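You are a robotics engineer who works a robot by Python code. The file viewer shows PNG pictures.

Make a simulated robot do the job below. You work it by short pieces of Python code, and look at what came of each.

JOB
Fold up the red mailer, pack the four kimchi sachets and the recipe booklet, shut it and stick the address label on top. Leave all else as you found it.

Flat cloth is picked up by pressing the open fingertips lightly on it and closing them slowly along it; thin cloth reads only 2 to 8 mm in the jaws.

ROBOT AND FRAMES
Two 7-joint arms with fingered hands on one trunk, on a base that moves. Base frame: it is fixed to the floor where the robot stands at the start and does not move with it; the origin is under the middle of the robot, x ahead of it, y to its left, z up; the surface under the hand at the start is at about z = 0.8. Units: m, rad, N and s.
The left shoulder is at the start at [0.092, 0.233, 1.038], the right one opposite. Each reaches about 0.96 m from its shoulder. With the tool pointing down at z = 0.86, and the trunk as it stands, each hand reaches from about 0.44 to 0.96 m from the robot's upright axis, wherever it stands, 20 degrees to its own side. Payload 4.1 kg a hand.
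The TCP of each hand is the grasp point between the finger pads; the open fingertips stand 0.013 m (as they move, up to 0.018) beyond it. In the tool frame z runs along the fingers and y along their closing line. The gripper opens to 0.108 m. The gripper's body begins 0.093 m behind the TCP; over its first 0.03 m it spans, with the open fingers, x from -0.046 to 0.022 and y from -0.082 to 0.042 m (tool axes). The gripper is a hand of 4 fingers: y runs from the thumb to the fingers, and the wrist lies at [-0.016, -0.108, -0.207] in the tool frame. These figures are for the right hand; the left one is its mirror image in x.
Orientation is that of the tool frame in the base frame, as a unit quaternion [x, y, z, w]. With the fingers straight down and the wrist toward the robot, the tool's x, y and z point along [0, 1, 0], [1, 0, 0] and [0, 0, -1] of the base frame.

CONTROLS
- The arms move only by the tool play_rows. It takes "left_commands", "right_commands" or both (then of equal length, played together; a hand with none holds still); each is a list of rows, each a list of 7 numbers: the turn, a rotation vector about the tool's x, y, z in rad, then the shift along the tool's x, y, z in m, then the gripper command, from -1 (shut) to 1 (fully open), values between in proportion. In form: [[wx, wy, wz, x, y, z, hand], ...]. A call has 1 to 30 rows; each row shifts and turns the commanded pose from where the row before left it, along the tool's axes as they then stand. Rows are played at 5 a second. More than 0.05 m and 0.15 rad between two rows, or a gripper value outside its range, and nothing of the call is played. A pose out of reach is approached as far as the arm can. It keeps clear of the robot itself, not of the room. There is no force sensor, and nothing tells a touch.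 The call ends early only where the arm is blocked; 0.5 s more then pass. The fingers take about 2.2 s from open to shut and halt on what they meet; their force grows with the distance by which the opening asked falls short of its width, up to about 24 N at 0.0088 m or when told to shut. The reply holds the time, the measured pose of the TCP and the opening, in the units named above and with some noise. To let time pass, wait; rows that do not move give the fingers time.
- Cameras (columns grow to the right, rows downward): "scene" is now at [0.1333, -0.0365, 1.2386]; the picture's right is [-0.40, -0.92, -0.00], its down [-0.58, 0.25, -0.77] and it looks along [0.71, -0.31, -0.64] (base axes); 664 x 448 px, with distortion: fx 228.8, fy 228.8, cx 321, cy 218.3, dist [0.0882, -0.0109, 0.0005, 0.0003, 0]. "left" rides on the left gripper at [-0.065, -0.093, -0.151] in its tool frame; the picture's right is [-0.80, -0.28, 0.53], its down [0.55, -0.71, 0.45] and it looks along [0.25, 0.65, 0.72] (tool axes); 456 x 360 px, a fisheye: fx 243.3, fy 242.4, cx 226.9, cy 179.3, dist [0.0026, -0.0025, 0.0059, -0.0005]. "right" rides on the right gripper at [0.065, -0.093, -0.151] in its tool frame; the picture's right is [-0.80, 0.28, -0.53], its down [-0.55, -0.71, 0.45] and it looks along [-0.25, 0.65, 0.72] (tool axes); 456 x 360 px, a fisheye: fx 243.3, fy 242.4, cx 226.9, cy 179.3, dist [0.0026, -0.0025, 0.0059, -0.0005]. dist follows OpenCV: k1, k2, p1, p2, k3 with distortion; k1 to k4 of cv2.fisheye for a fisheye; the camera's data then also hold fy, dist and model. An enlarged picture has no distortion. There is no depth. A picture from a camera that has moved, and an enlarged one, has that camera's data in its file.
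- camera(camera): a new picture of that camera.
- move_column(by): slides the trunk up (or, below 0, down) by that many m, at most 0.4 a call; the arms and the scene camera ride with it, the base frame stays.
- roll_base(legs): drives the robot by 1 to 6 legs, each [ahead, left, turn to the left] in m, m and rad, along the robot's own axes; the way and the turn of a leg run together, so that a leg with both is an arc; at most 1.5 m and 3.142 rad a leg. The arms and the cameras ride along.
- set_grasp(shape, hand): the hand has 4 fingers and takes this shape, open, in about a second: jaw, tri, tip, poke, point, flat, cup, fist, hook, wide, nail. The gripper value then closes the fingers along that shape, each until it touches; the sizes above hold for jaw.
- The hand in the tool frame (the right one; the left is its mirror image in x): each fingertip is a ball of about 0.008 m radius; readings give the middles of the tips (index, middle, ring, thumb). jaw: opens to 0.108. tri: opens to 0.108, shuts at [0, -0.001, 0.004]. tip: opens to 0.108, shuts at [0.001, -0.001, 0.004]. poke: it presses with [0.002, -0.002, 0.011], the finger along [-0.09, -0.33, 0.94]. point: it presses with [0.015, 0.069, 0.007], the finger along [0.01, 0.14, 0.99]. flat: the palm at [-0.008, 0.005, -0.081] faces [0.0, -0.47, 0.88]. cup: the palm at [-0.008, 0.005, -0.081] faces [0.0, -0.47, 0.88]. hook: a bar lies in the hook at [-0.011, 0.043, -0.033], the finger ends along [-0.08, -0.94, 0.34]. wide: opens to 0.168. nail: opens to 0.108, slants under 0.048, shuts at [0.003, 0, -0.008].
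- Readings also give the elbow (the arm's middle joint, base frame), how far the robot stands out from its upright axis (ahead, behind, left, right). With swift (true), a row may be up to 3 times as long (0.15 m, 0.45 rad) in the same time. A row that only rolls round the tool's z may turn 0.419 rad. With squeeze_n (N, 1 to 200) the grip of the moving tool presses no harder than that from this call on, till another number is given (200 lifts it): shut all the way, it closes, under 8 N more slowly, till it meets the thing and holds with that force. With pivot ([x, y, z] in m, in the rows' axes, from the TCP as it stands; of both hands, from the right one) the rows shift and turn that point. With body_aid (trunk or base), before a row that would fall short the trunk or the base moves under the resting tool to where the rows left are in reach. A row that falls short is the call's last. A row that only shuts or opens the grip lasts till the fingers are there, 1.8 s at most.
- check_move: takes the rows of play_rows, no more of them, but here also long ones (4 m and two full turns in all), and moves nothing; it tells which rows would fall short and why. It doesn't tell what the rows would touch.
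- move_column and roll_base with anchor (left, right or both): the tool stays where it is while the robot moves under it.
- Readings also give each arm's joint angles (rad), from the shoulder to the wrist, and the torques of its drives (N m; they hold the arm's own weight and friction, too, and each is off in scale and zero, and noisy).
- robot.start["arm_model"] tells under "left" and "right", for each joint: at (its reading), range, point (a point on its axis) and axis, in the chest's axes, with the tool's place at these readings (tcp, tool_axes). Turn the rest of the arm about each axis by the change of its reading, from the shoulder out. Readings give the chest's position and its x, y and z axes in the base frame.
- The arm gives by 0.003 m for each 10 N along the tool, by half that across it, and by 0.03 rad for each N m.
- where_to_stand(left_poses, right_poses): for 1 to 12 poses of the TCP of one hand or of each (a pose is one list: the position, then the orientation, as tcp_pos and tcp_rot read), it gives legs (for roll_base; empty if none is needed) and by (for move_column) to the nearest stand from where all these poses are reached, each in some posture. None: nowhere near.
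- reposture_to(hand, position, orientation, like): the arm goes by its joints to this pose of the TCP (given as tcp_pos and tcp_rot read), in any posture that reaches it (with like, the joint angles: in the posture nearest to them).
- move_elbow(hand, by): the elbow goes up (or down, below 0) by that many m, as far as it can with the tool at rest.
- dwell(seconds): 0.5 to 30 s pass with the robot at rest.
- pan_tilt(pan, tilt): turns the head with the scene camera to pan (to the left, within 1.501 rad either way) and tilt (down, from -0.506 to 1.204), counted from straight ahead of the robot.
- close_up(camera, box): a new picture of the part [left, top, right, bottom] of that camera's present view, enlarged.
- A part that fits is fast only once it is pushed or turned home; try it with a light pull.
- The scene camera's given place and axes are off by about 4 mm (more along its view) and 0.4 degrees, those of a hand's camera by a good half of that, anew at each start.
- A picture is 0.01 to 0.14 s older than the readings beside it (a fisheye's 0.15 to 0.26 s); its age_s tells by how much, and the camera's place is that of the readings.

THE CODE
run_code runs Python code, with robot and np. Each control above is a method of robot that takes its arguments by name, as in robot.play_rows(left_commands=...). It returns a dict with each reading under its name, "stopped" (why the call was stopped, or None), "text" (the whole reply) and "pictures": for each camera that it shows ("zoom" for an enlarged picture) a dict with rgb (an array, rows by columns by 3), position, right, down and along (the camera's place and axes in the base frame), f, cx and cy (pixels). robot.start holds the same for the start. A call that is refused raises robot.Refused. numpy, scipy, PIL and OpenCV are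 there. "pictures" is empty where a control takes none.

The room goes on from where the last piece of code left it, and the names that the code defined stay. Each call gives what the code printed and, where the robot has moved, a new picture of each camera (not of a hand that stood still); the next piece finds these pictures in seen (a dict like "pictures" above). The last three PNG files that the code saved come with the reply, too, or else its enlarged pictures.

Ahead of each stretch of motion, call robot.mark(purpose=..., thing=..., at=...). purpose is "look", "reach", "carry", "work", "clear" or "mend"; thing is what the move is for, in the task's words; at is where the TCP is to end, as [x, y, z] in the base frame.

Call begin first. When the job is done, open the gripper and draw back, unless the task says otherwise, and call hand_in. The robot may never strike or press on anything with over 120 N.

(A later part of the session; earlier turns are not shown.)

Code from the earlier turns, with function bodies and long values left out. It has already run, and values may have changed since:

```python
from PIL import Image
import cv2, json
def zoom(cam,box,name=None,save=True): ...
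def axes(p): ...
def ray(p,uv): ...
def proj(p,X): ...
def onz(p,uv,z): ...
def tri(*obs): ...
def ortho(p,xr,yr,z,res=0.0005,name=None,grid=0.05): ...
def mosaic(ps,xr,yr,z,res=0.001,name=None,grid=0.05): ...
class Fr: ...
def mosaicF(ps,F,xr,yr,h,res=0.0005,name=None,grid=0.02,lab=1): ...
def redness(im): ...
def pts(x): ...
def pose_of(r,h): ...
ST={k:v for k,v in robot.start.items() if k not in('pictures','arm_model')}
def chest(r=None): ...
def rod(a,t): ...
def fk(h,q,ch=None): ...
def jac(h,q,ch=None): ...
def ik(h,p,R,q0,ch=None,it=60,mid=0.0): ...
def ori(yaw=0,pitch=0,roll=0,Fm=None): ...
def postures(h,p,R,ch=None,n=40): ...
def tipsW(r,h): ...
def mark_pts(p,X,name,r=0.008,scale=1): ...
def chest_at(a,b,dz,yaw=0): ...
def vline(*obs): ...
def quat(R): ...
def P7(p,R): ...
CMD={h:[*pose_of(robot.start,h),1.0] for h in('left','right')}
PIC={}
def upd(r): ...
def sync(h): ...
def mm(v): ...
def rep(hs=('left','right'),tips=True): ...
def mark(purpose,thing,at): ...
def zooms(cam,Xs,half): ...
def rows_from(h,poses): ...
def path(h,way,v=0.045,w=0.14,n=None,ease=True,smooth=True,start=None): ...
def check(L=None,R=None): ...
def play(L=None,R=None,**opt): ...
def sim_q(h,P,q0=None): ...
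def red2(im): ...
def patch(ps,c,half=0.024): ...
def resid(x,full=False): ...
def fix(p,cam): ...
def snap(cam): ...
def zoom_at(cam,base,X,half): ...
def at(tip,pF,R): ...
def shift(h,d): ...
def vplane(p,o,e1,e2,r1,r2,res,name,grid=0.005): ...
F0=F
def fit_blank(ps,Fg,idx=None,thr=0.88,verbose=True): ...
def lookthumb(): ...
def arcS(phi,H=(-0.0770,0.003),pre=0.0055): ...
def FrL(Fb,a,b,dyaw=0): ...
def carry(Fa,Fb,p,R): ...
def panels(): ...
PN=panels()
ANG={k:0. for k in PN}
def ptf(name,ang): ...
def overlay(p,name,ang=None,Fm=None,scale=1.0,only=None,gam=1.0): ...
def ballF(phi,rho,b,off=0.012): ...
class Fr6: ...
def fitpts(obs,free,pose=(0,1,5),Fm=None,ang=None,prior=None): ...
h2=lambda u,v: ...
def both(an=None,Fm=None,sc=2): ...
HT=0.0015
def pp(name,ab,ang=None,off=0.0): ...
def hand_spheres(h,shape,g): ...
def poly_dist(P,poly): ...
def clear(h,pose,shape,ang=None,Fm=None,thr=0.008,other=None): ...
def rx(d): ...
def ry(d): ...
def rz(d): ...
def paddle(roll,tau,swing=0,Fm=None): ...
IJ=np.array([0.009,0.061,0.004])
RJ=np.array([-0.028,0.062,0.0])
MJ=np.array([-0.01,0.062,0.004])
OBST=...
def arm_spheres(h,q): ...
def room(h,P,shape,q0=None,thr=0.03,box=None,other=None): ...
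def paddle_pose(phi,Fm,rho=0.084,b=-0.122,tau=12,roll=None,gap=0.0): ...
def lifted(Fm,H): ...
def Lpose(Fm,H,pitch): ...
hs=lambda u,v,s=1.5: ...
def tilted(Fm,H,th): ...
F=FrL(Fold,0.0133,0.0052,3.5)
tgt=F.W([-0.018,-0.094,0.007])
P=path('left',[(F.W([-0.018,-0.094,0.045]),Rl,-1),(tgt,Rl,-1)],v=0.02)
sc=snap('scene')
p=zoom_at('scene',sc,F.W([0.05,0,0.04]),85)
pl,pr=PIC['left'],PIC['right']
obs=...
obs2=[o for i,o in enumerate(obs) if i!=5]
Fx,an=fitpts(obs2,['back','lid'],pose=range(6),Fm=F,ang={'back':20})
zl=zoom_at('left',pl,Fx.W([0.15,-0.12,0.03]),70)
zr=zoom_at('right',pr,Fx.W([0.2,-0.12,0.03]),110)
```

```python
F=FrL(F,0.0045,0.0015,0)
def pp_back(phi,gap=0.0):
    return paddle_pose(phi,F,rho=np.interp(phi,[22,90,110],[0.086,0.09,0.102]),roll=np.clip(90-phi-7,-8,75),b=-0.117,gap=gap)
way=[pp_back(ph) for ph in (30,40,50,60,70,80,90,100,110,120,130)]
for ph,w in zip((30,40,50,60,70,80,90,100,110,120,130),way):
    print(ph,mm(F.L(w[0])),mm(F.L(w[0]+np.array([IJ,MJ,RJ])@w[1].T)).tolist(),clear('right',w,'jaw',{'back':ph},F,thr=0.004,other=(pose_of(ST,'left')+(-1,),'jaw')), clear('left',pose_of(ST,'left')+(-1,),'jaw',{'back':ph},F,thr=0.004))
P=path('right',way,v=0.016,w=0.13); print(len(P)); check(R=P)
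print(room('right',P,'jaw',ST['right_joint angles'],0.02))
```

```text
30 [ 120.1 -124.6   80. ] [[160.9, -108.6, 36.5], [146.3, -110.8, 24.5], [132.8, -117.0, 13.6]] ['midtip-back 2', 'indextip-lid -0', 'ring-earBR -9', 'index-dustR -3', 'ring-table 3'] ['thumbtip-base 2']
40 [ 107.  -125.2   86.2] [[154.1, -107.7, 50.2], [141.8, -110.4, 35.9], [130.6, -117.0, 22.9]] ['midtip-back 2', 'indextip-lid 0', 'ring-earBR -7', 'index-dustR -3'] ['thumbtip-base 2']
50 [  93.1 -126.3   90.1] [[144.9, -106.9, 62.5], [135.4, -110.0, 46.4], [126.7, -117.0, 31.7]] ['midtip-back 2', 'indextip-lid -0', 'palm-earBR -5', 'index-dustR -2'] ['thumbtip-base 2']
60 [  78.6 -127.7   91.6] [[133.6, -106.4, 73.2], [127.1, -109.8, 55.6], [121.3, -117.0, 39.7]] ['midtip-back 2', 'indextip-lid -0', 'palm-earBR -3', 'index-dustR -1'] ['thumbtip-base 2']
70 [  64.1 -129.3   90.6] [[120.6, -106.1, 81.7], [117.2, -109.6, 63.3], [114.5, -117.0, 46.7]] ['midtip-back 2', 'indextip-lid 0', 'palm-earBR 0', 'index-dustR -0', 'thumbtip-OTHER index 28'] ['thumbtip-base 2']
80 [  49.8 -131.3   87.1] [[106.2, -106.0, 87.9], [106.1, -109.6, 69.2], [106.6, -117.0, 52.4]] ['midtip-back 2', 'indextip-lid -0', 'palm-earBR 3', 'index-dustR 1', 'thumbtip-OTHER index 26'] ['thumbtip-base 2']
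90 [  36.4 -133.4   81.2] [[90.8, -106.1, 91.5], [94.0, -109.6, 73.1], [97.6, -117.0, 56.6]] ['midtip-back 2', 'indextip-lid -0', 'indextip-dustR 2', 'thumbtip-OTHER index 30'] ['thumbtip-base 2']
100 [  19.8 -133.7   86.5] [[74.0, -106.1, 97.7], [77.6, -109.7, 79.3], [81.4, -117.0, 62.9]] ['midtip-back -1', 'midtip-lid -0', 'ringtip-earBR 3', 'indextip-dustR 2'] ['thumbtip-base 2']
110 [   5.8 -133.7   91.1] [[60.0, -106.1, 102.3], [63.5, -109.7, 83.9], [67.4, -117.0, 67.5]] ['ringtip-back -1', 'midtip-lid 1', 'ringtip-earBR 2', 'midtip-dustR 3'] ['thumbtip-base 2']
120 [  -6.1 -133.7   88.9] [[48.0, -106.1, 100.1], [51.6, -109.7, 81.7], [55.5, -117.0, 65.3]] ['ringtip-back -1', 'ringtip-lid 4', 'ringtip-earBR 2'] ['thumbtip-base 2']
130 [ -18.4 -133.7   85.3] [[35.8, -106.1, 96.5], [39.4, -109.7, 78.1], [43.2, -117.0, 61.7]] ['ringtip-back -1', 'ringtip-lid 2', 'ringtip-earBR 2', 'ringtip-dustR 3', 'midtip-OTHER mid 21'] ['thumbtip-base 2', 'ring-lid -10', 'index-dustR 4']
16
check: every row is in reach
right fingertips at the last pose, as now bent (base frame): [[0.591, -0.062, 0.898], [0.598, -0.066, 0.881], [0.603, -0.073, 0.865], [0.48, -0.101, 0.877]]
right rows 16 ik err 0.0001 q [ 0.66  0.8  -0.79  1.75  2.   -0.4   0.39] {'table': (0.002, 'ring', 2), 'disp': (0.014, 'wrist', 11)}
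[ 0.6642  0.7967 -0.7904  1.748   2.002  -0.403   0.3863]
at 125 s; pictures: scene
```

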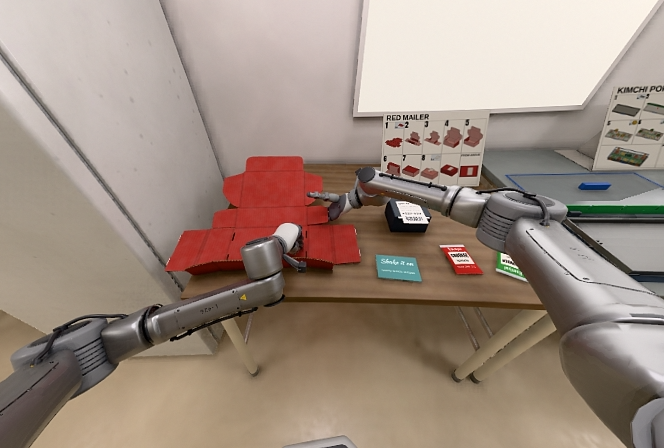

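```python
P=path('right',[pp_back(ph) for ph in (38,50,60,70)],v=0.014,w=0.12)
PL=path('left',[(CMD['left'][0]+np.array([0,0,-0.004]),None,-1)],n=4,ease=False)
mark('work','red mailer: fold the back wall up',P[-1][0])
r=play(L=PL,R=P); rep()
sc=snap('scene'); p=zoom_at('scene',sc,F.W([0.05,0,0.08]),95)
an={**ANG,'back':70}
overlay(p,'c',an,F,1.5); both(an,F)
```

```text
left tcp [-22.6 -95.3  14.2] meas-cmd [-0.1  0.2 11.2] rot err [-0.01   0.001 -0.003] open 0.0000 jaw
   tips tool [[-9.1, 7.4, 4.8], [9.7, 0.8, 2.3], [26.7, 4.0, -0.4], [-3.4, -0.4, -0.1]] 
   tips F [[-16.7, -106.3, 12.2], [-18.7, -86.3, 12.3], [-12.3, -70.4, 15.9], [-23.9, -98.4, 14.2]]
   q [ 0.72  0.56 -1.14  1.95 -0.02 -1.17  1.19] tau [7.53, 1.19, -1.31, 0.95, 2.24, -0.32, 0.04] elbow [-0.34  0.26  0.12]
right tcp [  65.4 -128.9   94.4] meas-cmd [1.3 0.5 3.8] rot err [-0.005  0.006  0.   ] open 0.1031 jaw
   tips tool [[7.9, 51.3, 5.8], [-9.2, 62.4, 4.3], [-27.5, 62.1, 0.2], [-7.1, -61.4, 1.8]] 
   tips F [[112.3, -107.2, 87.0], [119.1, -108.8, 67.8], [116.0, -116.4, 50.9], [6.8, -146.2, 104.5]]
   q [ 0.86  0.74 -0.87  1.47  2.08 -0.51  0.7 ] tau [24.25, 8.42, 10.65, 7.04, 0.33, 0.06, -0.27] elbow [-0.24 -0.56  0.2 ]
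t 127.6
at 128 s; pictures: scene, right, left, c.png, a.png, b.png
```

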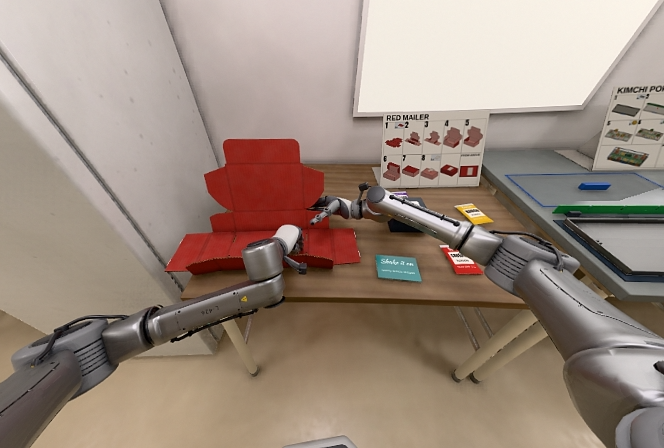

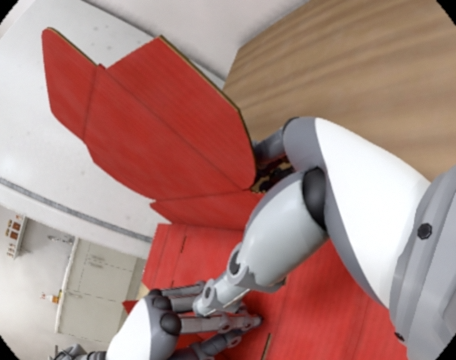

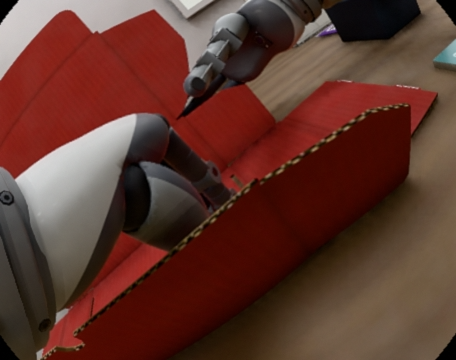

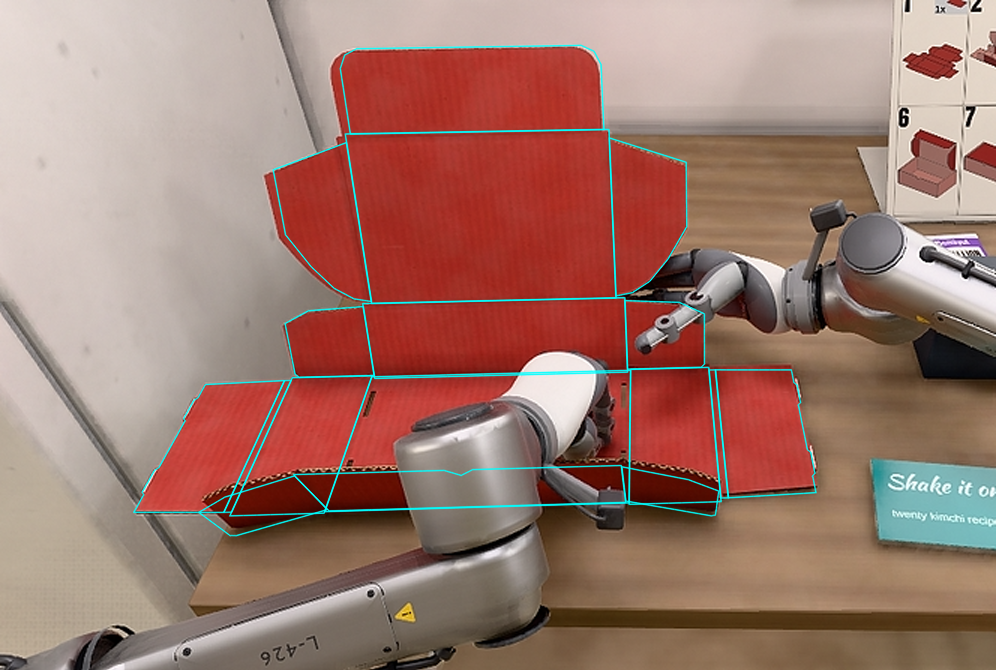

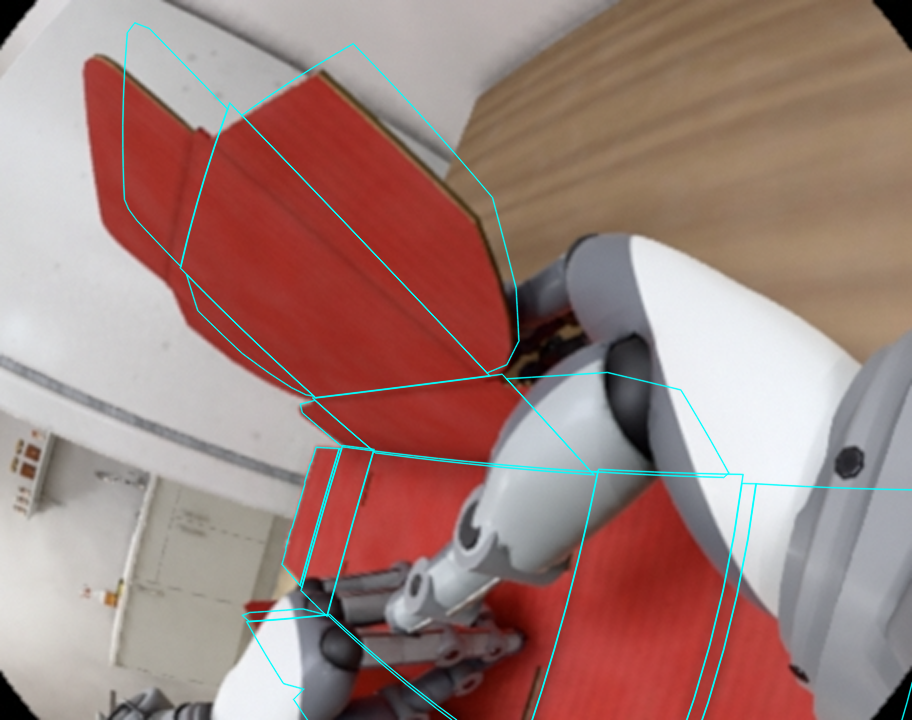

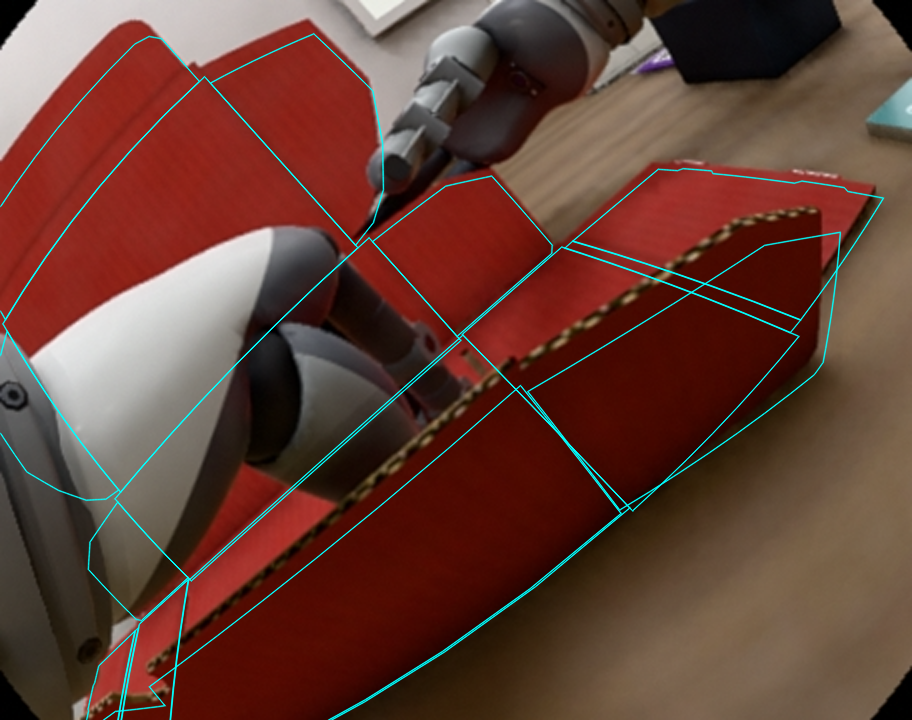

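```python
pl,pr=PIC['left'],PIC['right']
z1=zoom_at('scene',sc,F.W([0.08,-0.25,0.08]),40)
zl=zoom_at('left',pl,F.W([0.1,-0.2,0.08]),75)
zr=zoom_at('right',pr,F.W([0.11,-0.14,0.08]),60)
for z,n in((z1,'a'),(zl,'b'),(zr,'c')):
    im=np.clip(255*(z['rgb']/255.)**0.7,0,255).astype(np.uint8); Image.fromarray(cv2.resize(im,None,fx=1.5,fy=1.5,interpolation=cv2.INTER_CUBIC)).save(n+'.png')
print(room('right',[pose_of(ST,'right')+(1.0,)],'jaw',ST['right_joint angles'],0.05))
print(OBST)
```

```text
right rows 1 ik err 0.0001 q [ 0.85  0.73 -0.86  1.45  2.09 -0.53  0.68] {'disp': (0.028, 'wrist', 0), 'table': (0.043, 'ring', 0)}
[ 0.8548  0.7276 -0.8553  1.4513  2.0911 -0.5258  0.6836]
{'disp': ([-0.075, -0.44, 0], [0.068, -0.318, 0.073]), 'fridge': ([-0.182, 0.465, -0.8], [0.5, 1.2, 1.2]), 'card': ([0.225, -0.76, 0], [0.41, -0.325, 0.3]), 'wall': ([0.445, -2, -1], [0.6, 2, 2]), 'table': ([-0.307, -0.77, -0.03], [0.435, 0.297, 0]), 'bench': ([-0.3, -1.9, -0.05], [0.44, -0.8, 0.12])}
at 128 s; pictures: a.png, b.png, c.png
```

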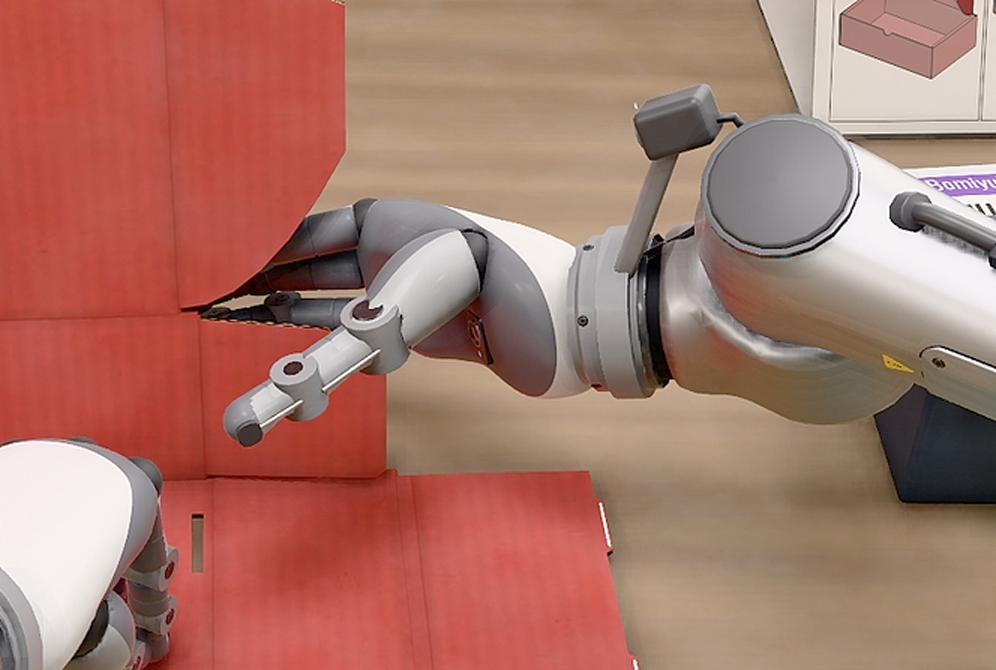

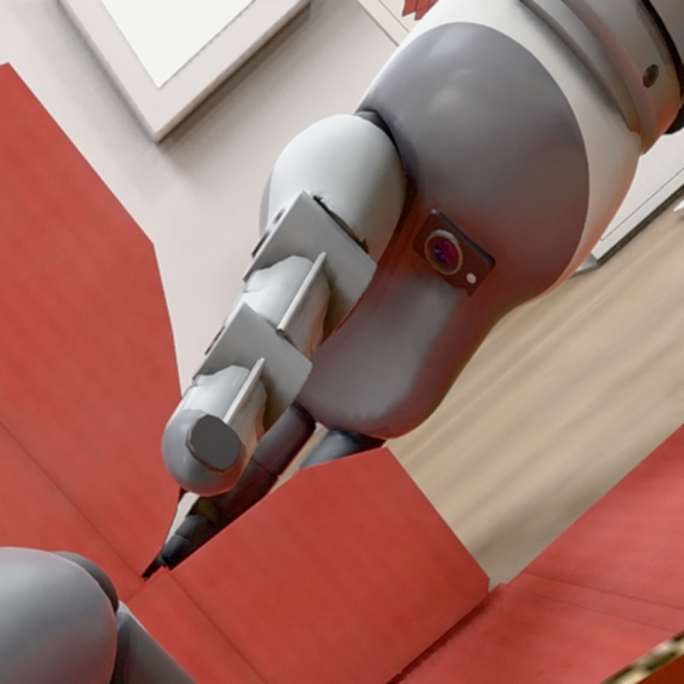

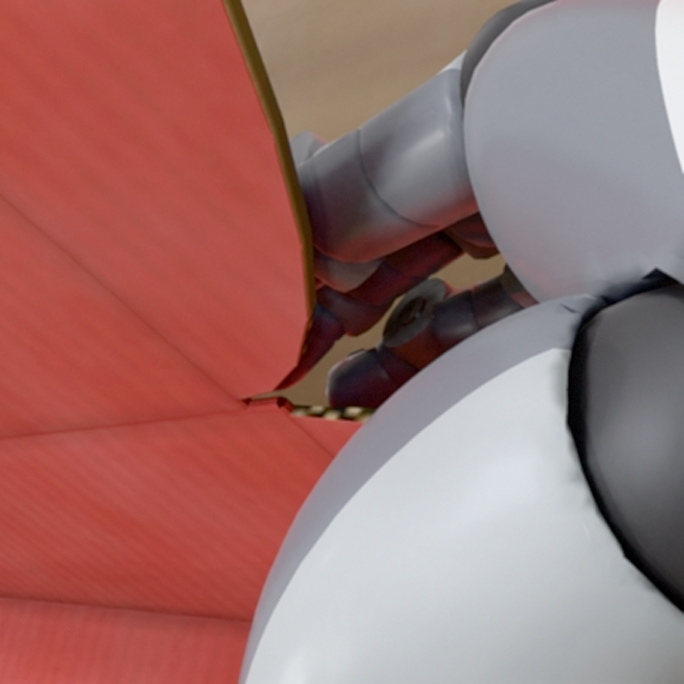

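```python
hz=lambda u,v,s=1.5:((u+.5)/s-.5,(v+.5)/s-.5)
obs=[(z1,hz(183,309),'lid',(.16,-.117)),(z1,hz(590,471),'innerR',(.0762,-.2895)),(z1,hz(197,543),'base',(.043,-.122)),(p,hs(206,385),'innerL',(.0762,.2895)),(p,hs(135,513),'innerL',(-.0762,.2895)),(p,hs(816,488),'innerR',(-.0762,-.2895)),
(zl,hz(143,577),'lid',(.16,-.117)),(zr,hz(246,402),'lid',(.16,-.117)),(pr,h2(205,135),'lid',(.3195,-.117)),(pl,h2(200,70),'lid',(.3195,-.117)),(pr,h2(320,72),'dustR',(.289,-.186)),(pl,h2(308,20),'dustR',(.289,-.186)),(p,hs(265,175),'dustL',(.289,.186))]
Fx,an=fitpts(obs,['back','lid','dustR'],pose=range(6),Fm=F,ang={'back':72})
for ph in (115,120,125,130,135): print(ph,clear('left',pose_of(ST,'left')+(-1,),'jaw',{'back':ph,'lid':5},F,thr=0.01))
```

```text
shift [ 2.7 -1.5 -1.2] rot [0.  0.2 0.6] {'back': np.float64(74.8), 'lid': np.float64(0.0), 'dustR': np.float64(3.9)} res [3.1 1.7 0.6 0.3 1.  0.9 4.7 0.7 4.6 3.4 1.8 0.9 0.6]
115 ['thumbtip-base -4', 'thumbtip-table -1']
120 ['thumbtip-base -4', 'thumbtip-table -1']
125 ['thumbtip-base -4', 'ring-lid -1', 'thumbtip-table -1']
130 ['thumbtip-base -4', 'palm-lid -13', 'index-dustR 2', 'thumbtip-table -1']
135 ['thumbtip-base -4', 'mid-back 7', 'palm-lid -14', 'wrist-tuck -10', 'index-dustR -0', 'thumbtip-table -1']
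at 128 s; pictures: none, as the robot has not moved
```

```python
F=FrL(F,0.002,-0.001,0.5)
for k in ('earBR','earFR','dustR','tuck','innerR','sideR'): print(k,PN[k][0],PN[k][1],PN[k][2],np.round(np.array(PN[k][3])*1000,1).tolist())
pL=pose_of(ST,'left')[0]
for yaw in (-15.5,-30,0):
  for pitch in (19,25,30,35,40):
    R_=ori(yaw,pitch,0,F); po=(pL,R_,-1)
    mx=max(ph for ph in range(110,150) if not [c for c in clear('left',po,'jaw',{'back':ph,'front':0},F,thr=0.0) if c.split('-')[1].split()[0] in('lid','tuck','dustR','back','earBR')] )
    fr=max([fa for fa in range(30,80) if not [c for c in clear('left',po,'jaw',{'back':60,'front':fa},F,thr=0.0) if c.split('-')[1].split()[0] in('front','earFR')]] or [0])
    print(yaw,pitch,'back max',mx,'front max',fr, clear('left',po,'jaw',{'back':mx+2,'front':fr+2},F,thr=0.0))
```

```text
earBR back (0, -0.1255) (-1, 0) [[84.5, -125.5], [84.5, -199.0], [88.0, -202.5], [141.5, -202.5], [154.0, -178.0], [157.0, -125.5]]
earFR front (0, -0.1255) (-1, 0) [[-84.5, -125.5], [-84.5, -199.0], [-88.0, -202.5], [-141.5, -202.5], [-154.0, -178.0], [-157.0, -125.5]]
dustR lid (0, -0.117) (-1, 0) [[162.0, -117.0], [165.0, -133.0], [176.0, -150.0], [198.0, -168.0], [229.0, -186.0], [289.0, -186.0], [312.0, -117.0]]
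tuck lid (0.3195, 0) (0, -1) [[319.5, -112.5], [375.0, -112.5], [386.0, -107.0], [391.0, -96.0], [391.0, 96.0], [386.0, 107.0], [375.0, 112.5], [319.5, 112.5]]
innerR rimR (0, -0.2135) (-1, 0) [[-79.0, -213.5], [-76.2, -289.5], [-58.0, -289.5], [-55.0, -292.0], [-31.0, -292.0], [-28.0, -289.5], [28.0, -289.5], [31.0, -292.0], [55.0, -292.0], [58.0, -289.5], [76.2, -289.5], [79.0, -213.5]]
sideR base (0, -0.1285) (-1, 0) [[-82.8, -128.5], [-82.8, -207.0], [82.8, -207.0], [82.8, -128.5]]
-15.5 19 back max 127 front max 79 ['thumbtip-base -4', 'ring-lid -4', 'thumbtip-table -1']
-15.5 25 back max 130 front max 79 ['thumbtip-base -4', 'thumb-front -2', 'ring-lid -4', 'thumbtip-table -1']
-15.5 30 back max 132 front max 73 ['thumbtip-base -5', 'thumb-front -2', 'ring-lid -3', 'thumbtip-table -2']
-15.5 35 back max 135 front max 68 ['thumbtip-base -5', 'thumb-front -2', 'ring-lid -5', 'thumbtip-table -2']
-15.5 40 back max 137 front max 50 ['thumbtip-base -6', 'palm-front -0', 'ring-lid -4', 'thumbtip-table -3']
-30 19 back max 125 front max 79 ['thumbtip-base -4', 'palm-lid -5', 'thumbtip-table -1']
-30 25 back max 127 front max 79 ['thumbtip-base -4', 'palm-lid -3', 'thumbtip-table -1']
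-30 30 back max 130 front max 77 ['thumbtip-base -5', 'thumb-front -3', 'palm-lid -4', 'thumbtip-table -2']
-30 35 back max 132 front max 50 ['thumbtip-base -5', 'flange-front -1', 'palm-lid -3', 'thumbtip-table -2']
-30 40 back max 135 front max 36 ['thumbtip-base -6', 'flange-front -2', 'ring-lid -5', 'thumbtip-table -3']
0 19 back max 129 front max 79 ['thumbtip-base -4', 'ring-lid -3', 'thumbtip-table -1']
0 25 back max 132 front max 78 ['thumbtip-base -4', 'thumb-front -2', 'ring-lid -4', 'thumbtip-table -1']
0 30 back max 134 front max 72 ['thumbtip-base -5', 'thumb-front -1', 'ring-lid -3', 'thumbtip-table -2']
0 35 back max 137 front max 67 ['thumbtip-base -5', 'thumb-front -2', 'ring-lid -5', 'thumbtip-table -2']
0 40 back max 139 front max 61 ['thumbtip-base -6', 'thumb-front -2', 'ring-lid -4', 'thumbtip-table -3']
at 128 s; pictures: none, as the robot has not moved
```

```python
Rl2=ori(-10,30,0,F)
# pivot about the left index/middle tips
piv=np.array([0.0,0.005,0.004])
pl_c=CMD['left'][0]+CMD['left'][1]@piv
PL_=path('left',[(pl_c-Rl2@piv+np.array([0,0,0.001]),Rl2,-1)],n=6)
P=path('right',[pp_back(ph) for ph in (80,90,100,110,120,130)],v=0.014,w=0.12)
PL=[tuple(CMD['left'])]*1+PL_
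print(len(P),len(PL)); check(L=PL,R=P)
room('left',PL,'jaw',ST['left_joint angles'],0.04); room('right',P,'jaw',ST['right_joint angles'],0.03)
pe=(PL[-1][0]+np.array([0,0,0.010]),Rl2,-1)
print(clear('right',P[-1],'jaw',{'back':130},F,thr=0.004,other=(pe,'jaw')), clear('left',pe,'jaw',{'back':131},F,thr=0.006))
```

```text
8 7
check: every row is in reach
left fingertips at the last pose, as now bent (base frame): [[0.542, -0.059, 0.802], [0.539, -0.038, 0.801], [0.546, -0.022, 0.805], [0.535, -0.051, 0.803]]
right fingertips at the last pose, as now bent (base frame): [[0.589, -0.064, 0.897], [0.601, -0.067, 0.881], [0.604, -0.074, 0.864], [0.483, -0.103, 0.877]]
left rows 7 ik err 0.0001 q [ 0.6   0.5  -1.15  1.87 -0.36 -1.12  1.32] {'table': (-0.003, 'thumb', 5)}
right rows 8 ik err 0.0001 q [ 0.66  0.78 -0.77  1.73  2.01 -0.44  0.37] {'disp': (0.011, 'wrist', 2)}
['ringtip-back -1', 'ringtip-lid 2', 'ringtip-earBR 2', 'ringtip-dustR 3'] ['thumbtip-base -6', 'thumb-front -2', 'thumbtip-table -3']
at 128 s; pictures: scene
```

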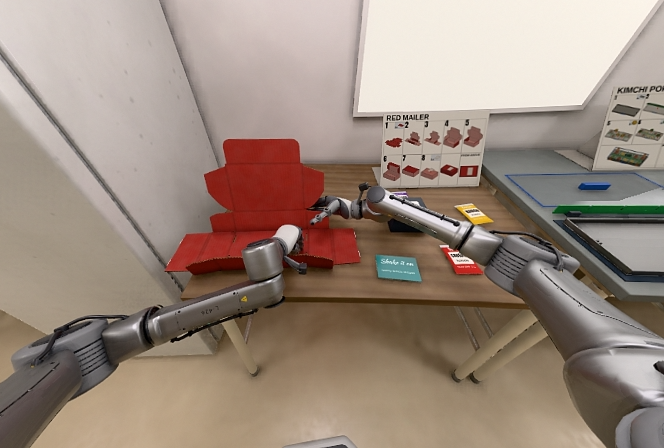

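```python
def pp_back(phi,gap=0.0,tau=None):
    return paddle_pose(phi,F,rho=np.interp(phi,[22,90,110],[0.086,0.09,0.102]),roll=np.clip(90-phi-7,-8,75),b=-0.116,gap=gap,tau=np.interp(phi,[70,90],[12,18]) if tau is None else tau)
P=path('right',[pp_back(ph) for ph in (80,90,100,110,120,130)],v=0.013,w=0.12)
room('right',P,'jaw',ST['right_joint angles'],0.03); print(len(P),clear('right',P[-1],'jaw',{'back':130},F,thr=0.004,other=(pe,'jaw')))
mark('work','red mailer: crease the back wall',P[-1][0])
r=play(L=PL,R=P); rep()
sc=snap('scene'); p=zoom_at('scene',sc,F.W([0.0,0,0.08]),110)
an={**ANG,'back':130}
overlay(p,'c',an,F,1.5); both(an,F)
```

```text
right rows 9 ik err 0.0002 q [ 0.78  0.87 -0.95  1.79  1.87 -0.34  0.57] {'disp': (0.027, 'wrist', 0)}
9 ['ringtip-back -1', 'ringtip-lid 1', 'ringtip-earBR 3', 'ringtip-dustR 3']
left tcp [-26.4 -94.6  13.6] meas-cmd [-0.7  0.2 10.8] rot err [-0.015  0.006  0.003] open 0.0000 jaw
   tips tool [[-8.4, 6.7, 6.4], [9.6, -1.7, 1.8], [26.8, -0.1, -0.2], [-3.0, -0.9, 1.0]] 
   tips F [[-19.0, -104.4, 11.5], [-25.3, -85.1, 11.2], [-22.0, -68.2, 13.9], [-27.2, -97.5, 12.3]]
   q [ 0.6   0.51 -1.14  1.9  -0.37 -1.14  1.31] tau [5.27, 1.55, -1.56, 1.44, 2.77, -0.36, -0.09] elbow [-0.37  0.25  0.08]
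right tcp [ -18.7 -129.4   92.1] meas-cmd [0.3 0.7 4.5] rot err [-0.005  0.009 -0.   ] open 0.1031 jaw
   tips tool [[8.8, 49.9, 6.4], [-9.2, 62.4, 4.3], [-27.4, 63.9, -0.2], [-7.1, -61.4, 1.8]] 
   tips F [[24.5, -103.1, 99.4], [39.3, -105.8, 83.3], [44.7, -114.7, 67.6], [-75.6, -152.2, 83.5]]
   q [ 0.8   0.88 -0.98  1.81  1.86 -0.3   0.6 ] tau [20.67, 8.13, 10.45, 6.51, 0.0, 0.06, -0.17] elbow [-0.28 -0.6   0.21]
t 129.9
at 130 s; pictures: scene, right, left, c.png, a.png, b.png
```

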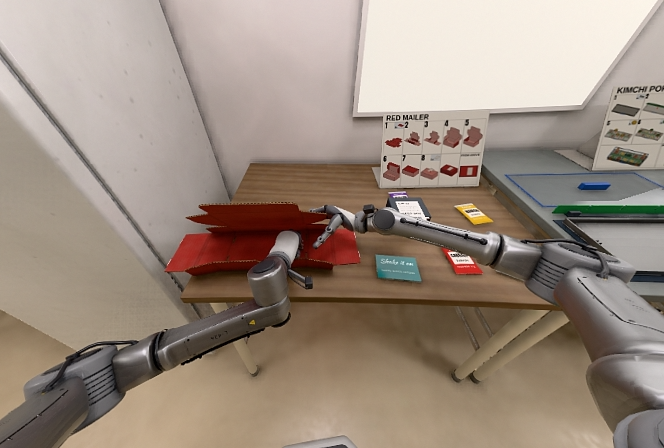

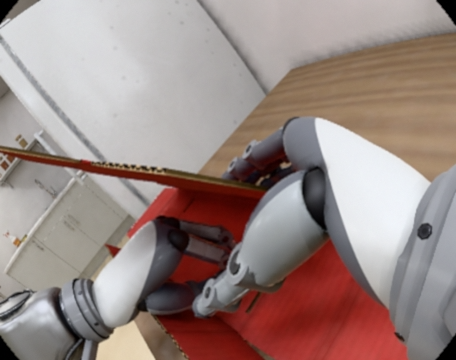

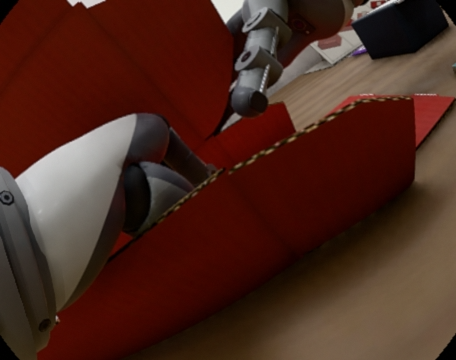

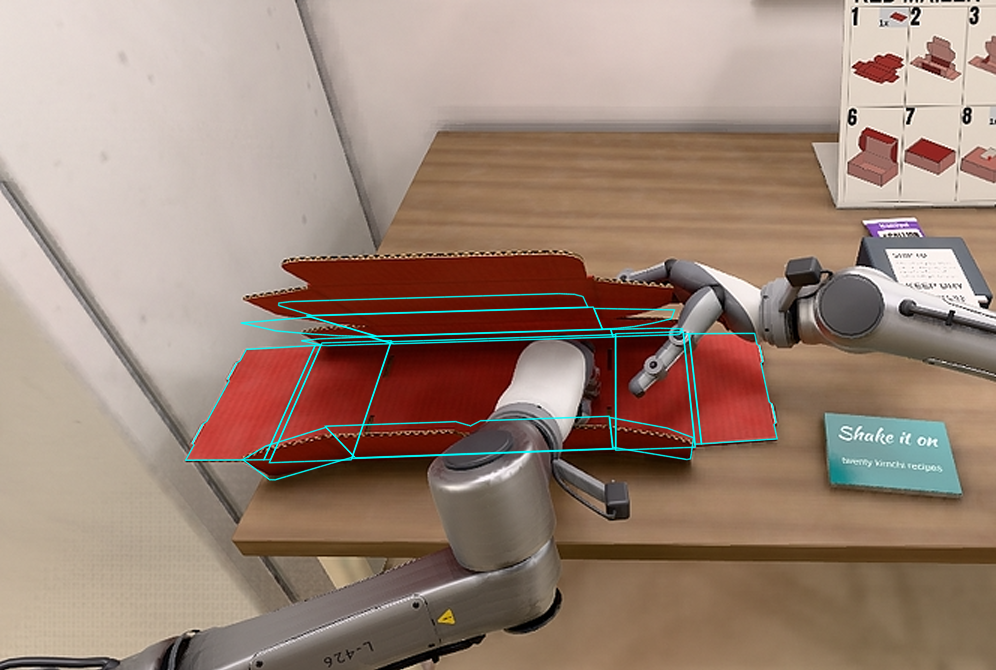

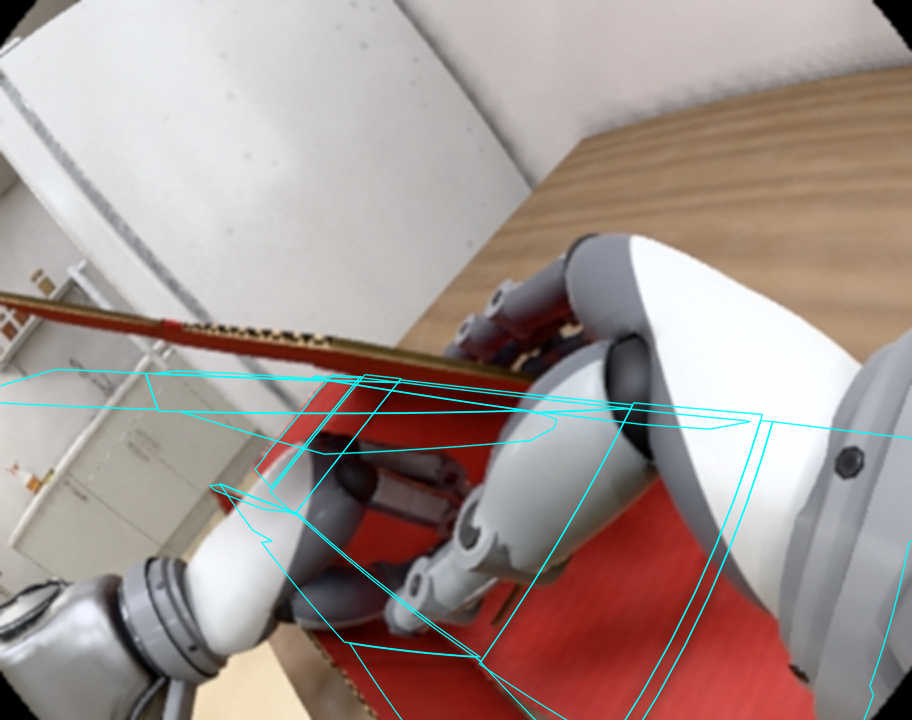

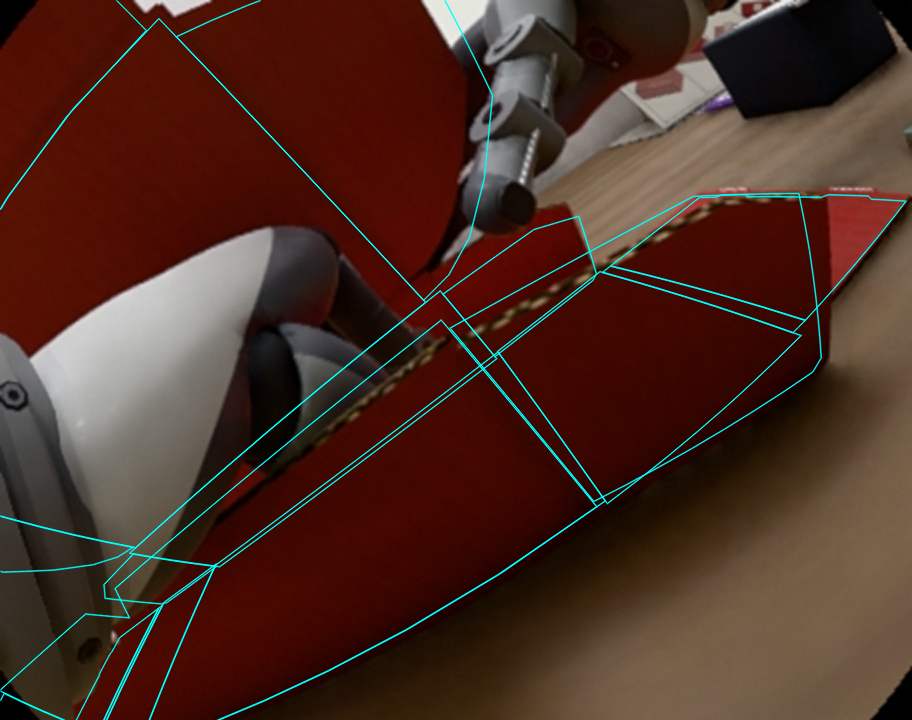

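```python
pl,pr=PIC['left'],PIC['right']
obs=[(p,hs(246,351),'innerL',(.0762,.2895)),(p,hs(187,460),'innerL',(-.0762,.2895)),(p,hs(776,437),'innerR',(-.0762,-.2895)),(p,hs(754,333),'innerR',(.0762,-.2895)),
(p,hs(245,297),'dustL',(.289,.186)),(p,hs(672,287),'dustR',(.289,-.186)),(pl,h2(415,277),'lid',(.16,-.117)),(pl,h2(568,205),'earBR',(.1415,-.2025)),(pr,h2(165,323),'lid',(.3195,-.117),0.0015),(pr,h2(505,607),'base',(-.043,-.122))]
Fx,an=fitpts(obs,['back','lid'],pose=(0,1,5),Fm=F,ang={'back':124})
for ph in (124,128,132,136,140): print(ph,clear('left',pose_of(ST,'left')+(-1,),'jaw',{'back':ph,'lid':0,'front':60},Fx,thr=0.03))
overlay(pr,'a',an,Fx,2)
```

```text
shift [-2.4 -0.8  0. ] rot [ 0.  0. -0.] {'back': np.float64(118.3), 'lid': np.float64(7.6)} res [0.8 2.3 3.7 2.1 1.7 3.9 2.8 1.  3.6 6.3]
124 ['thumbtip-base -6', 'palm-front 12', 'mid-back 29', 'mid-lid 24', 'indextip-sideR 18', 'thumbtip-table -3']
128 ['thumbtip-base -6', 'palm-front 12', 'mid-back 25', 'ring-lid 16', 'indextip-sideR 18', 'index-dustR 25', 'thumbtip-table -3']
132 ['thumbtip-base -6', 'palm-front 12', 'mid-back 21', 'ring-lid 5', 'indextip-sideR 18', 'index-dustR 16', 'thumbtip-table -3']
136 ['thumbtip-base -6', 'palm-front 12', 'mid-back 18', 'ring-lid -6', 'indextip-sideR 18', 'index-dustR 8', 'thumbtip-table -3']
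140 ['thumbtip-base -6', 'palm-front 12', 'mid-back 15', 'palm-lid -14', 'flange-tuck 29', 'indextip-sideR 18', 'palm-dustR 3', 'thumbtip-table -3']
at 130 s; pictures: a.png
```

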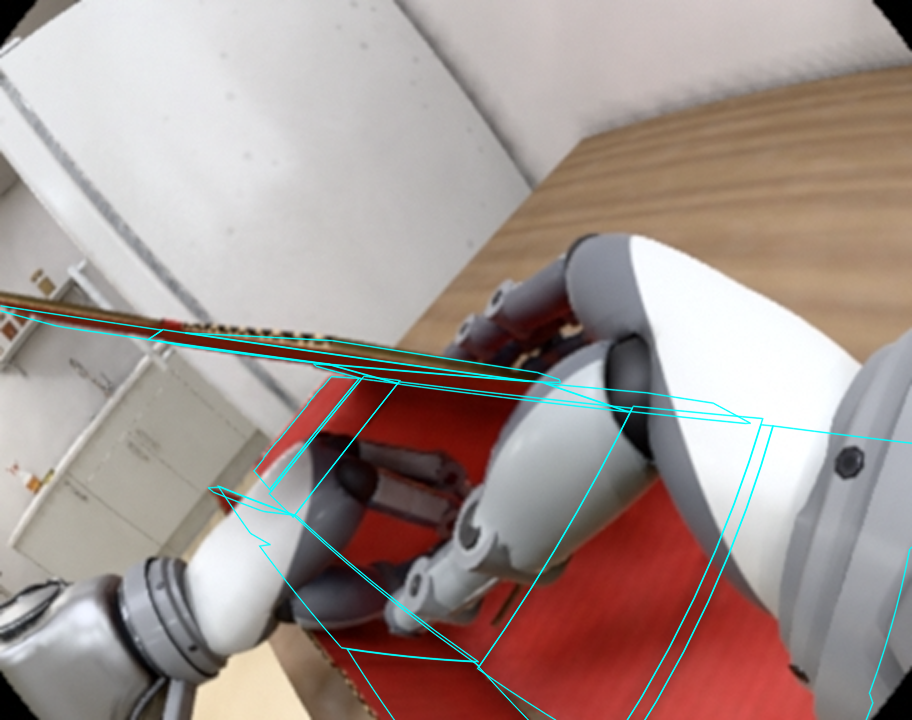

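```python
F=FrL(F,-0.002,-0.0005,0)
def pb(phi,rho,roll,gap=0): return paddle_pose(phi,F,rho=rho,roll=roll,b=-0.116,gap=gap,tau=18)
P1=path('right',[pb(136,0.098,-10),pb(142,0.094,-12)],v=0.008,w=0.12)
back=[pb(125,0.098,-8),pb(105,0.094,-4),pb(85,0.084,5),pb(70,0.076,14,0.004),pb(60,0.072,22,0.008)]
P2=path('right',back,v=0.022,w=0.12,start=P1[-1])
print(len(P1),len(P2),clear('right',P1[-1],'jaw',{'back':135},F,thr=0.004,other=(pose_of(ST,'left')+(-1,),'jaw')))
print(clear('right',P2[-1],'jaw',{'back':65},F,thr=0.01))
room('right',P1+P2,'jaw',ST['right_joint angles'],0.03); check(R=P1+P2)
```

```text
4 8 ['ringtip-back -9', 'midtip-lid -2', 'ringtip-earBR -3', 'midtip-dustR 3', 'indextip-OTHER mid 19']
['palm-earBR 0']
right rows 12 ik err 0.0002 q [ 0.97  0.73 -1.03  1.4   2.04 -0.52  0.91] {'table': (0.016, 'ring', 11)}
check: every row is in reach
right fingertips at the last pose, as now bent (base frame): [[0.681, -0.066, 0.862], [0.685, -0.071, 0.841], [0.681, -0.078, 0.825], [0.578, -0.09, 0.898]]
at 130 s; pictures: scene
```

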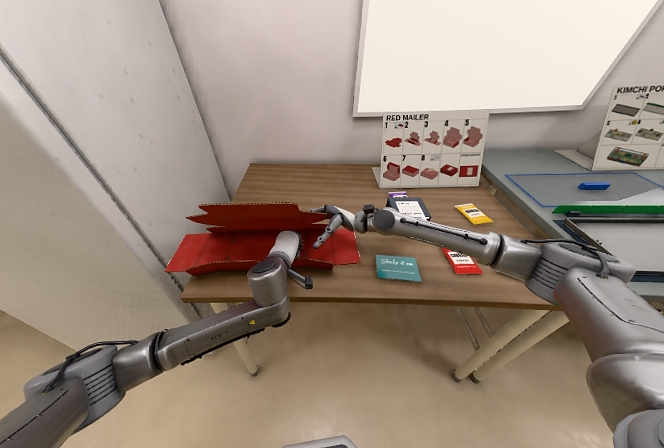

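```python
mark('work','red mailer: crease the back wall',P1[-1][0])
r=play(R=P1); rep(); pa=snap('right'); pb_=snap('left')
overlay(pa,'a',{**ANG,'back':134},F,2)
mark('clear','red mailer: let the back wall settle',P2[-1][0])
r=play(R=P2); rep(('right',))
sc=snap('scene'); p=zoom_at('scene',sc,F.W([0.03,0,0.1]),105)
an={**ANG,'back':66}
overlay(p,'c',an,F,1.5); overlay(snap('right'),'b',an,F,2)
```

```text
left tcp [-24.1 -94.3  13.7] meas-cmd [-0.4 -0.  10.9] rot err [-0.018  0.007  0.   ] open 0.0000 jaw
   tips tool [[-9.7, 6.1, 5.0], [9.6, -1.7, 1.8], [26.8, -0.1, -0.2], [-2.1, -0.5, 1.4]] 
   tips F [[-18.1, -105.2, 12.5], [-23.0, -84.7, 11.3], [-19.7, -67.9, 14.0], [-24.2, -96.4, 12.2]]
   q [ 0.6   0.5  -1.14  1.9  -0.37 -1.14  1.31] tau [4.81, 1.97, -1.45, 1.24, 2.91, -0.68, -0.27] elbow [-0.37  0.25  0.08]
right tcp [ -27.5 -130.1   75.3] meas-cmd [0.1 1.3 4.7] rot err [-0.009  0.004 -0.007] open 0.1049 jaw
   tips tool [[8.6, 60.2, 4.7], [-9.2, 62.4, 4.3], [-26.0, 61.7, 0.2], [-7.1, -61.4, 1.8]] 
   tips F [[24.6, -100.6, 87.0], [30.6, -105.4, 70.8], [34.8, -114.3, 56.5], [-83.1, -154.0, 62.5]]
   q [ 0.73  0.85 -0.92  1.81  1.87 -0.32  0.46] tau [17.38, 8.92, 8.33, 5.27, -0.13, -0.24, -0.09] elbow [-0.29 -0.6   0.19]
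t 131.2
right tcp [  77.3 -121.2   78.7] meas-cmd [0.1 0.2 4. ] rot err [0.001 0.003 0.003] open 0.1049 jaw
   tips tool [[8.6, 60.2, 4.7], [-9.2, 62.4, 4.3], [-26.9, 61.8, -0.5], [-7.1, -61.4, 1.8]] 
   tips F [[131.4, -101.3, 58.8], [126.7, -106.3, 42.2], [121.0, -115.9, 27.7], [20.6, -134.8, 99.4]]
   q [ 0.98  0.75 -1.03  1.43  2.02 -0.51  0.94] tau [24.86, 7.86, 10.28, 4.82, 0.02, 0.43, -0.13] elbow [-0.23 -0.54  0.23]
t 133.3
at 133 s; pictures: scene, right, a.png, c.png, b.png
```

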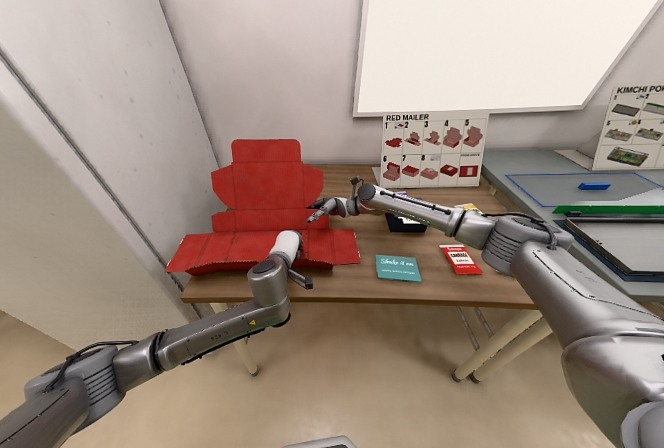

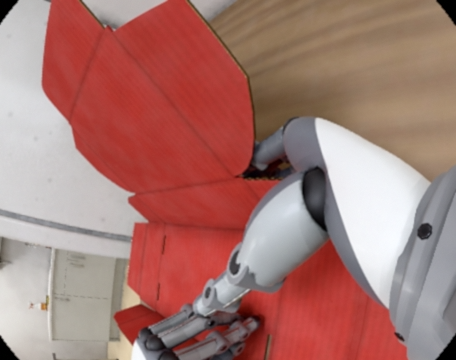

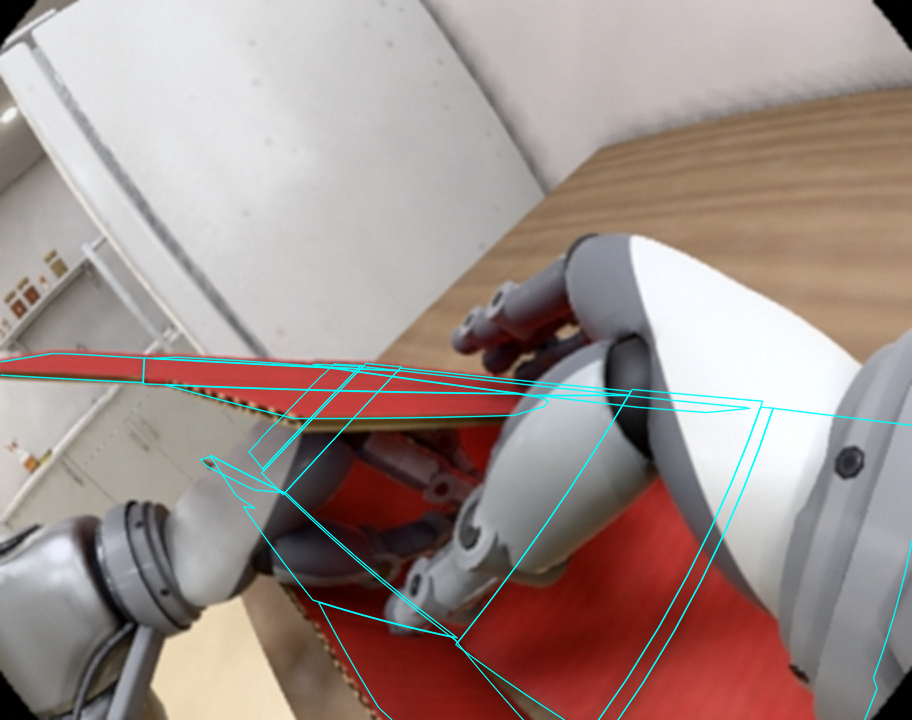

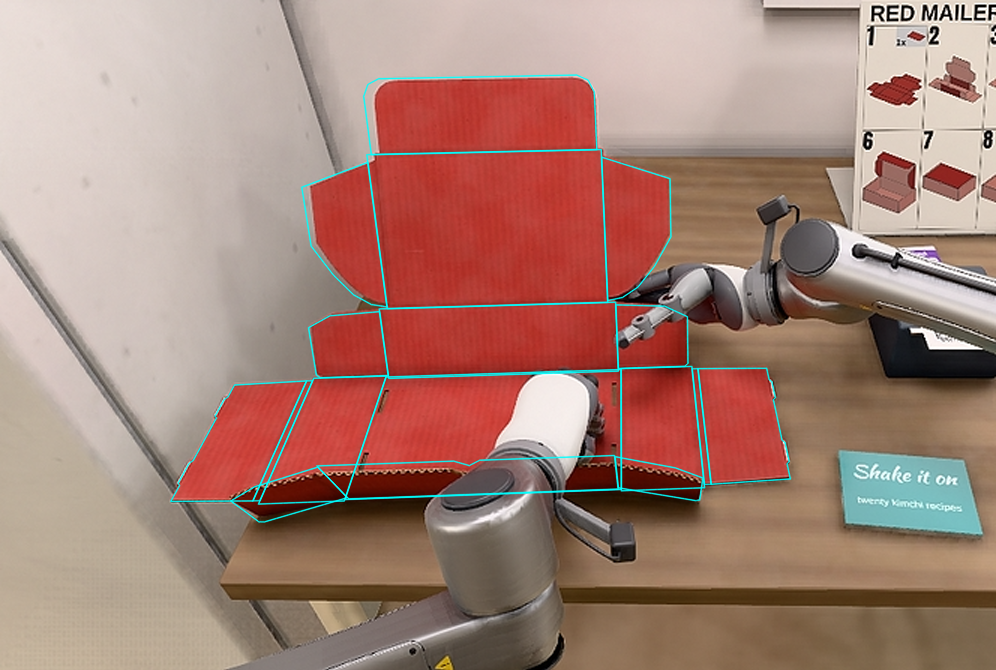

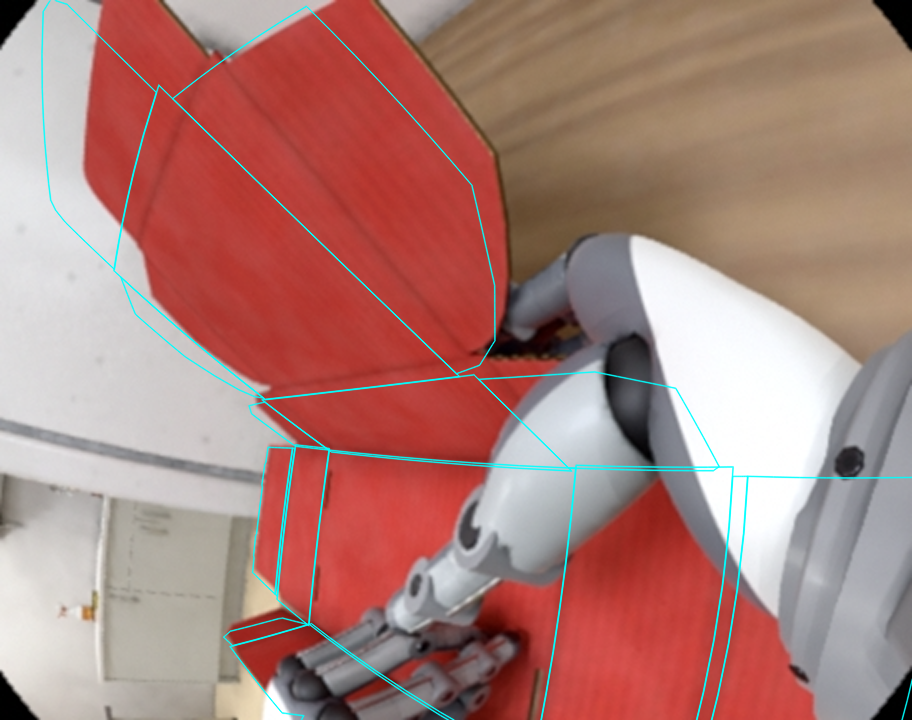

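```python
pr=PIC['right']
obs=[(p,hs(235,385),'innerL',(.0762,.2895)),(p,hs(172,500),'innerL',(-.0762,.2895)),(p,hs(790,478),'innerR',(-.0762,-.2895)),(p,hs(767,368),'innerR',(.0762,-.2895)),
(p,hs(310,186),'dustL',(.289,.186)),(p,hs(668,180),'dustR',(.289,-.186)),(pr,h2(470,353),'lid',(.16,-.117)),(pr,h2(222,53),'lid',(.3195,-.117)),(pr,h2(492,153),'dustR',(.229,-.186)),(pr,h2(268,447),'innerL',(.0762,.2895))]
Fx,an=fitpts(obs,['back','lid'],pose=(0,1,5),Fm=F,ang={'back':60})
print('F in F0',mm(F0.L(F.o)),np.degrees(F.yaw-F0.yaw))
for k,ab in(('innerR',(-.0762,-.2895)),('base',(-.0813,-.1285)),('base',(-.0813,.1285)),('innerL',(-.0762,.2895))): print(k,mm(F0.L(F.W(pp(k,ab,ANG)))))
print(HT,IJ,MJ,RJ)
```

```text
shift [-0.2  0.1  0. ] rot [0. 0. 0.] {'back': np.float64(57.5), 'lid': np.float64(2.5)} res [1.2 1.8 0.6 1.1 1.4 2.8 1.2 2.  2.2 0.5]
F in F0 [-132.2   94.5    0. ] 4.0
innerR [-188.  -199.7    3. ]
base [-204.3  -39.4    3. ]
base [-222.3  217.     3. ]
innerL [-228.4  377.9    3. ]
0.0015 [0.009 0.061 0.004] [-0.01   0.062  0.004] [-0.028  0.062  0.   ]
at 133 s; pictures: none, as the robot has not moved
```

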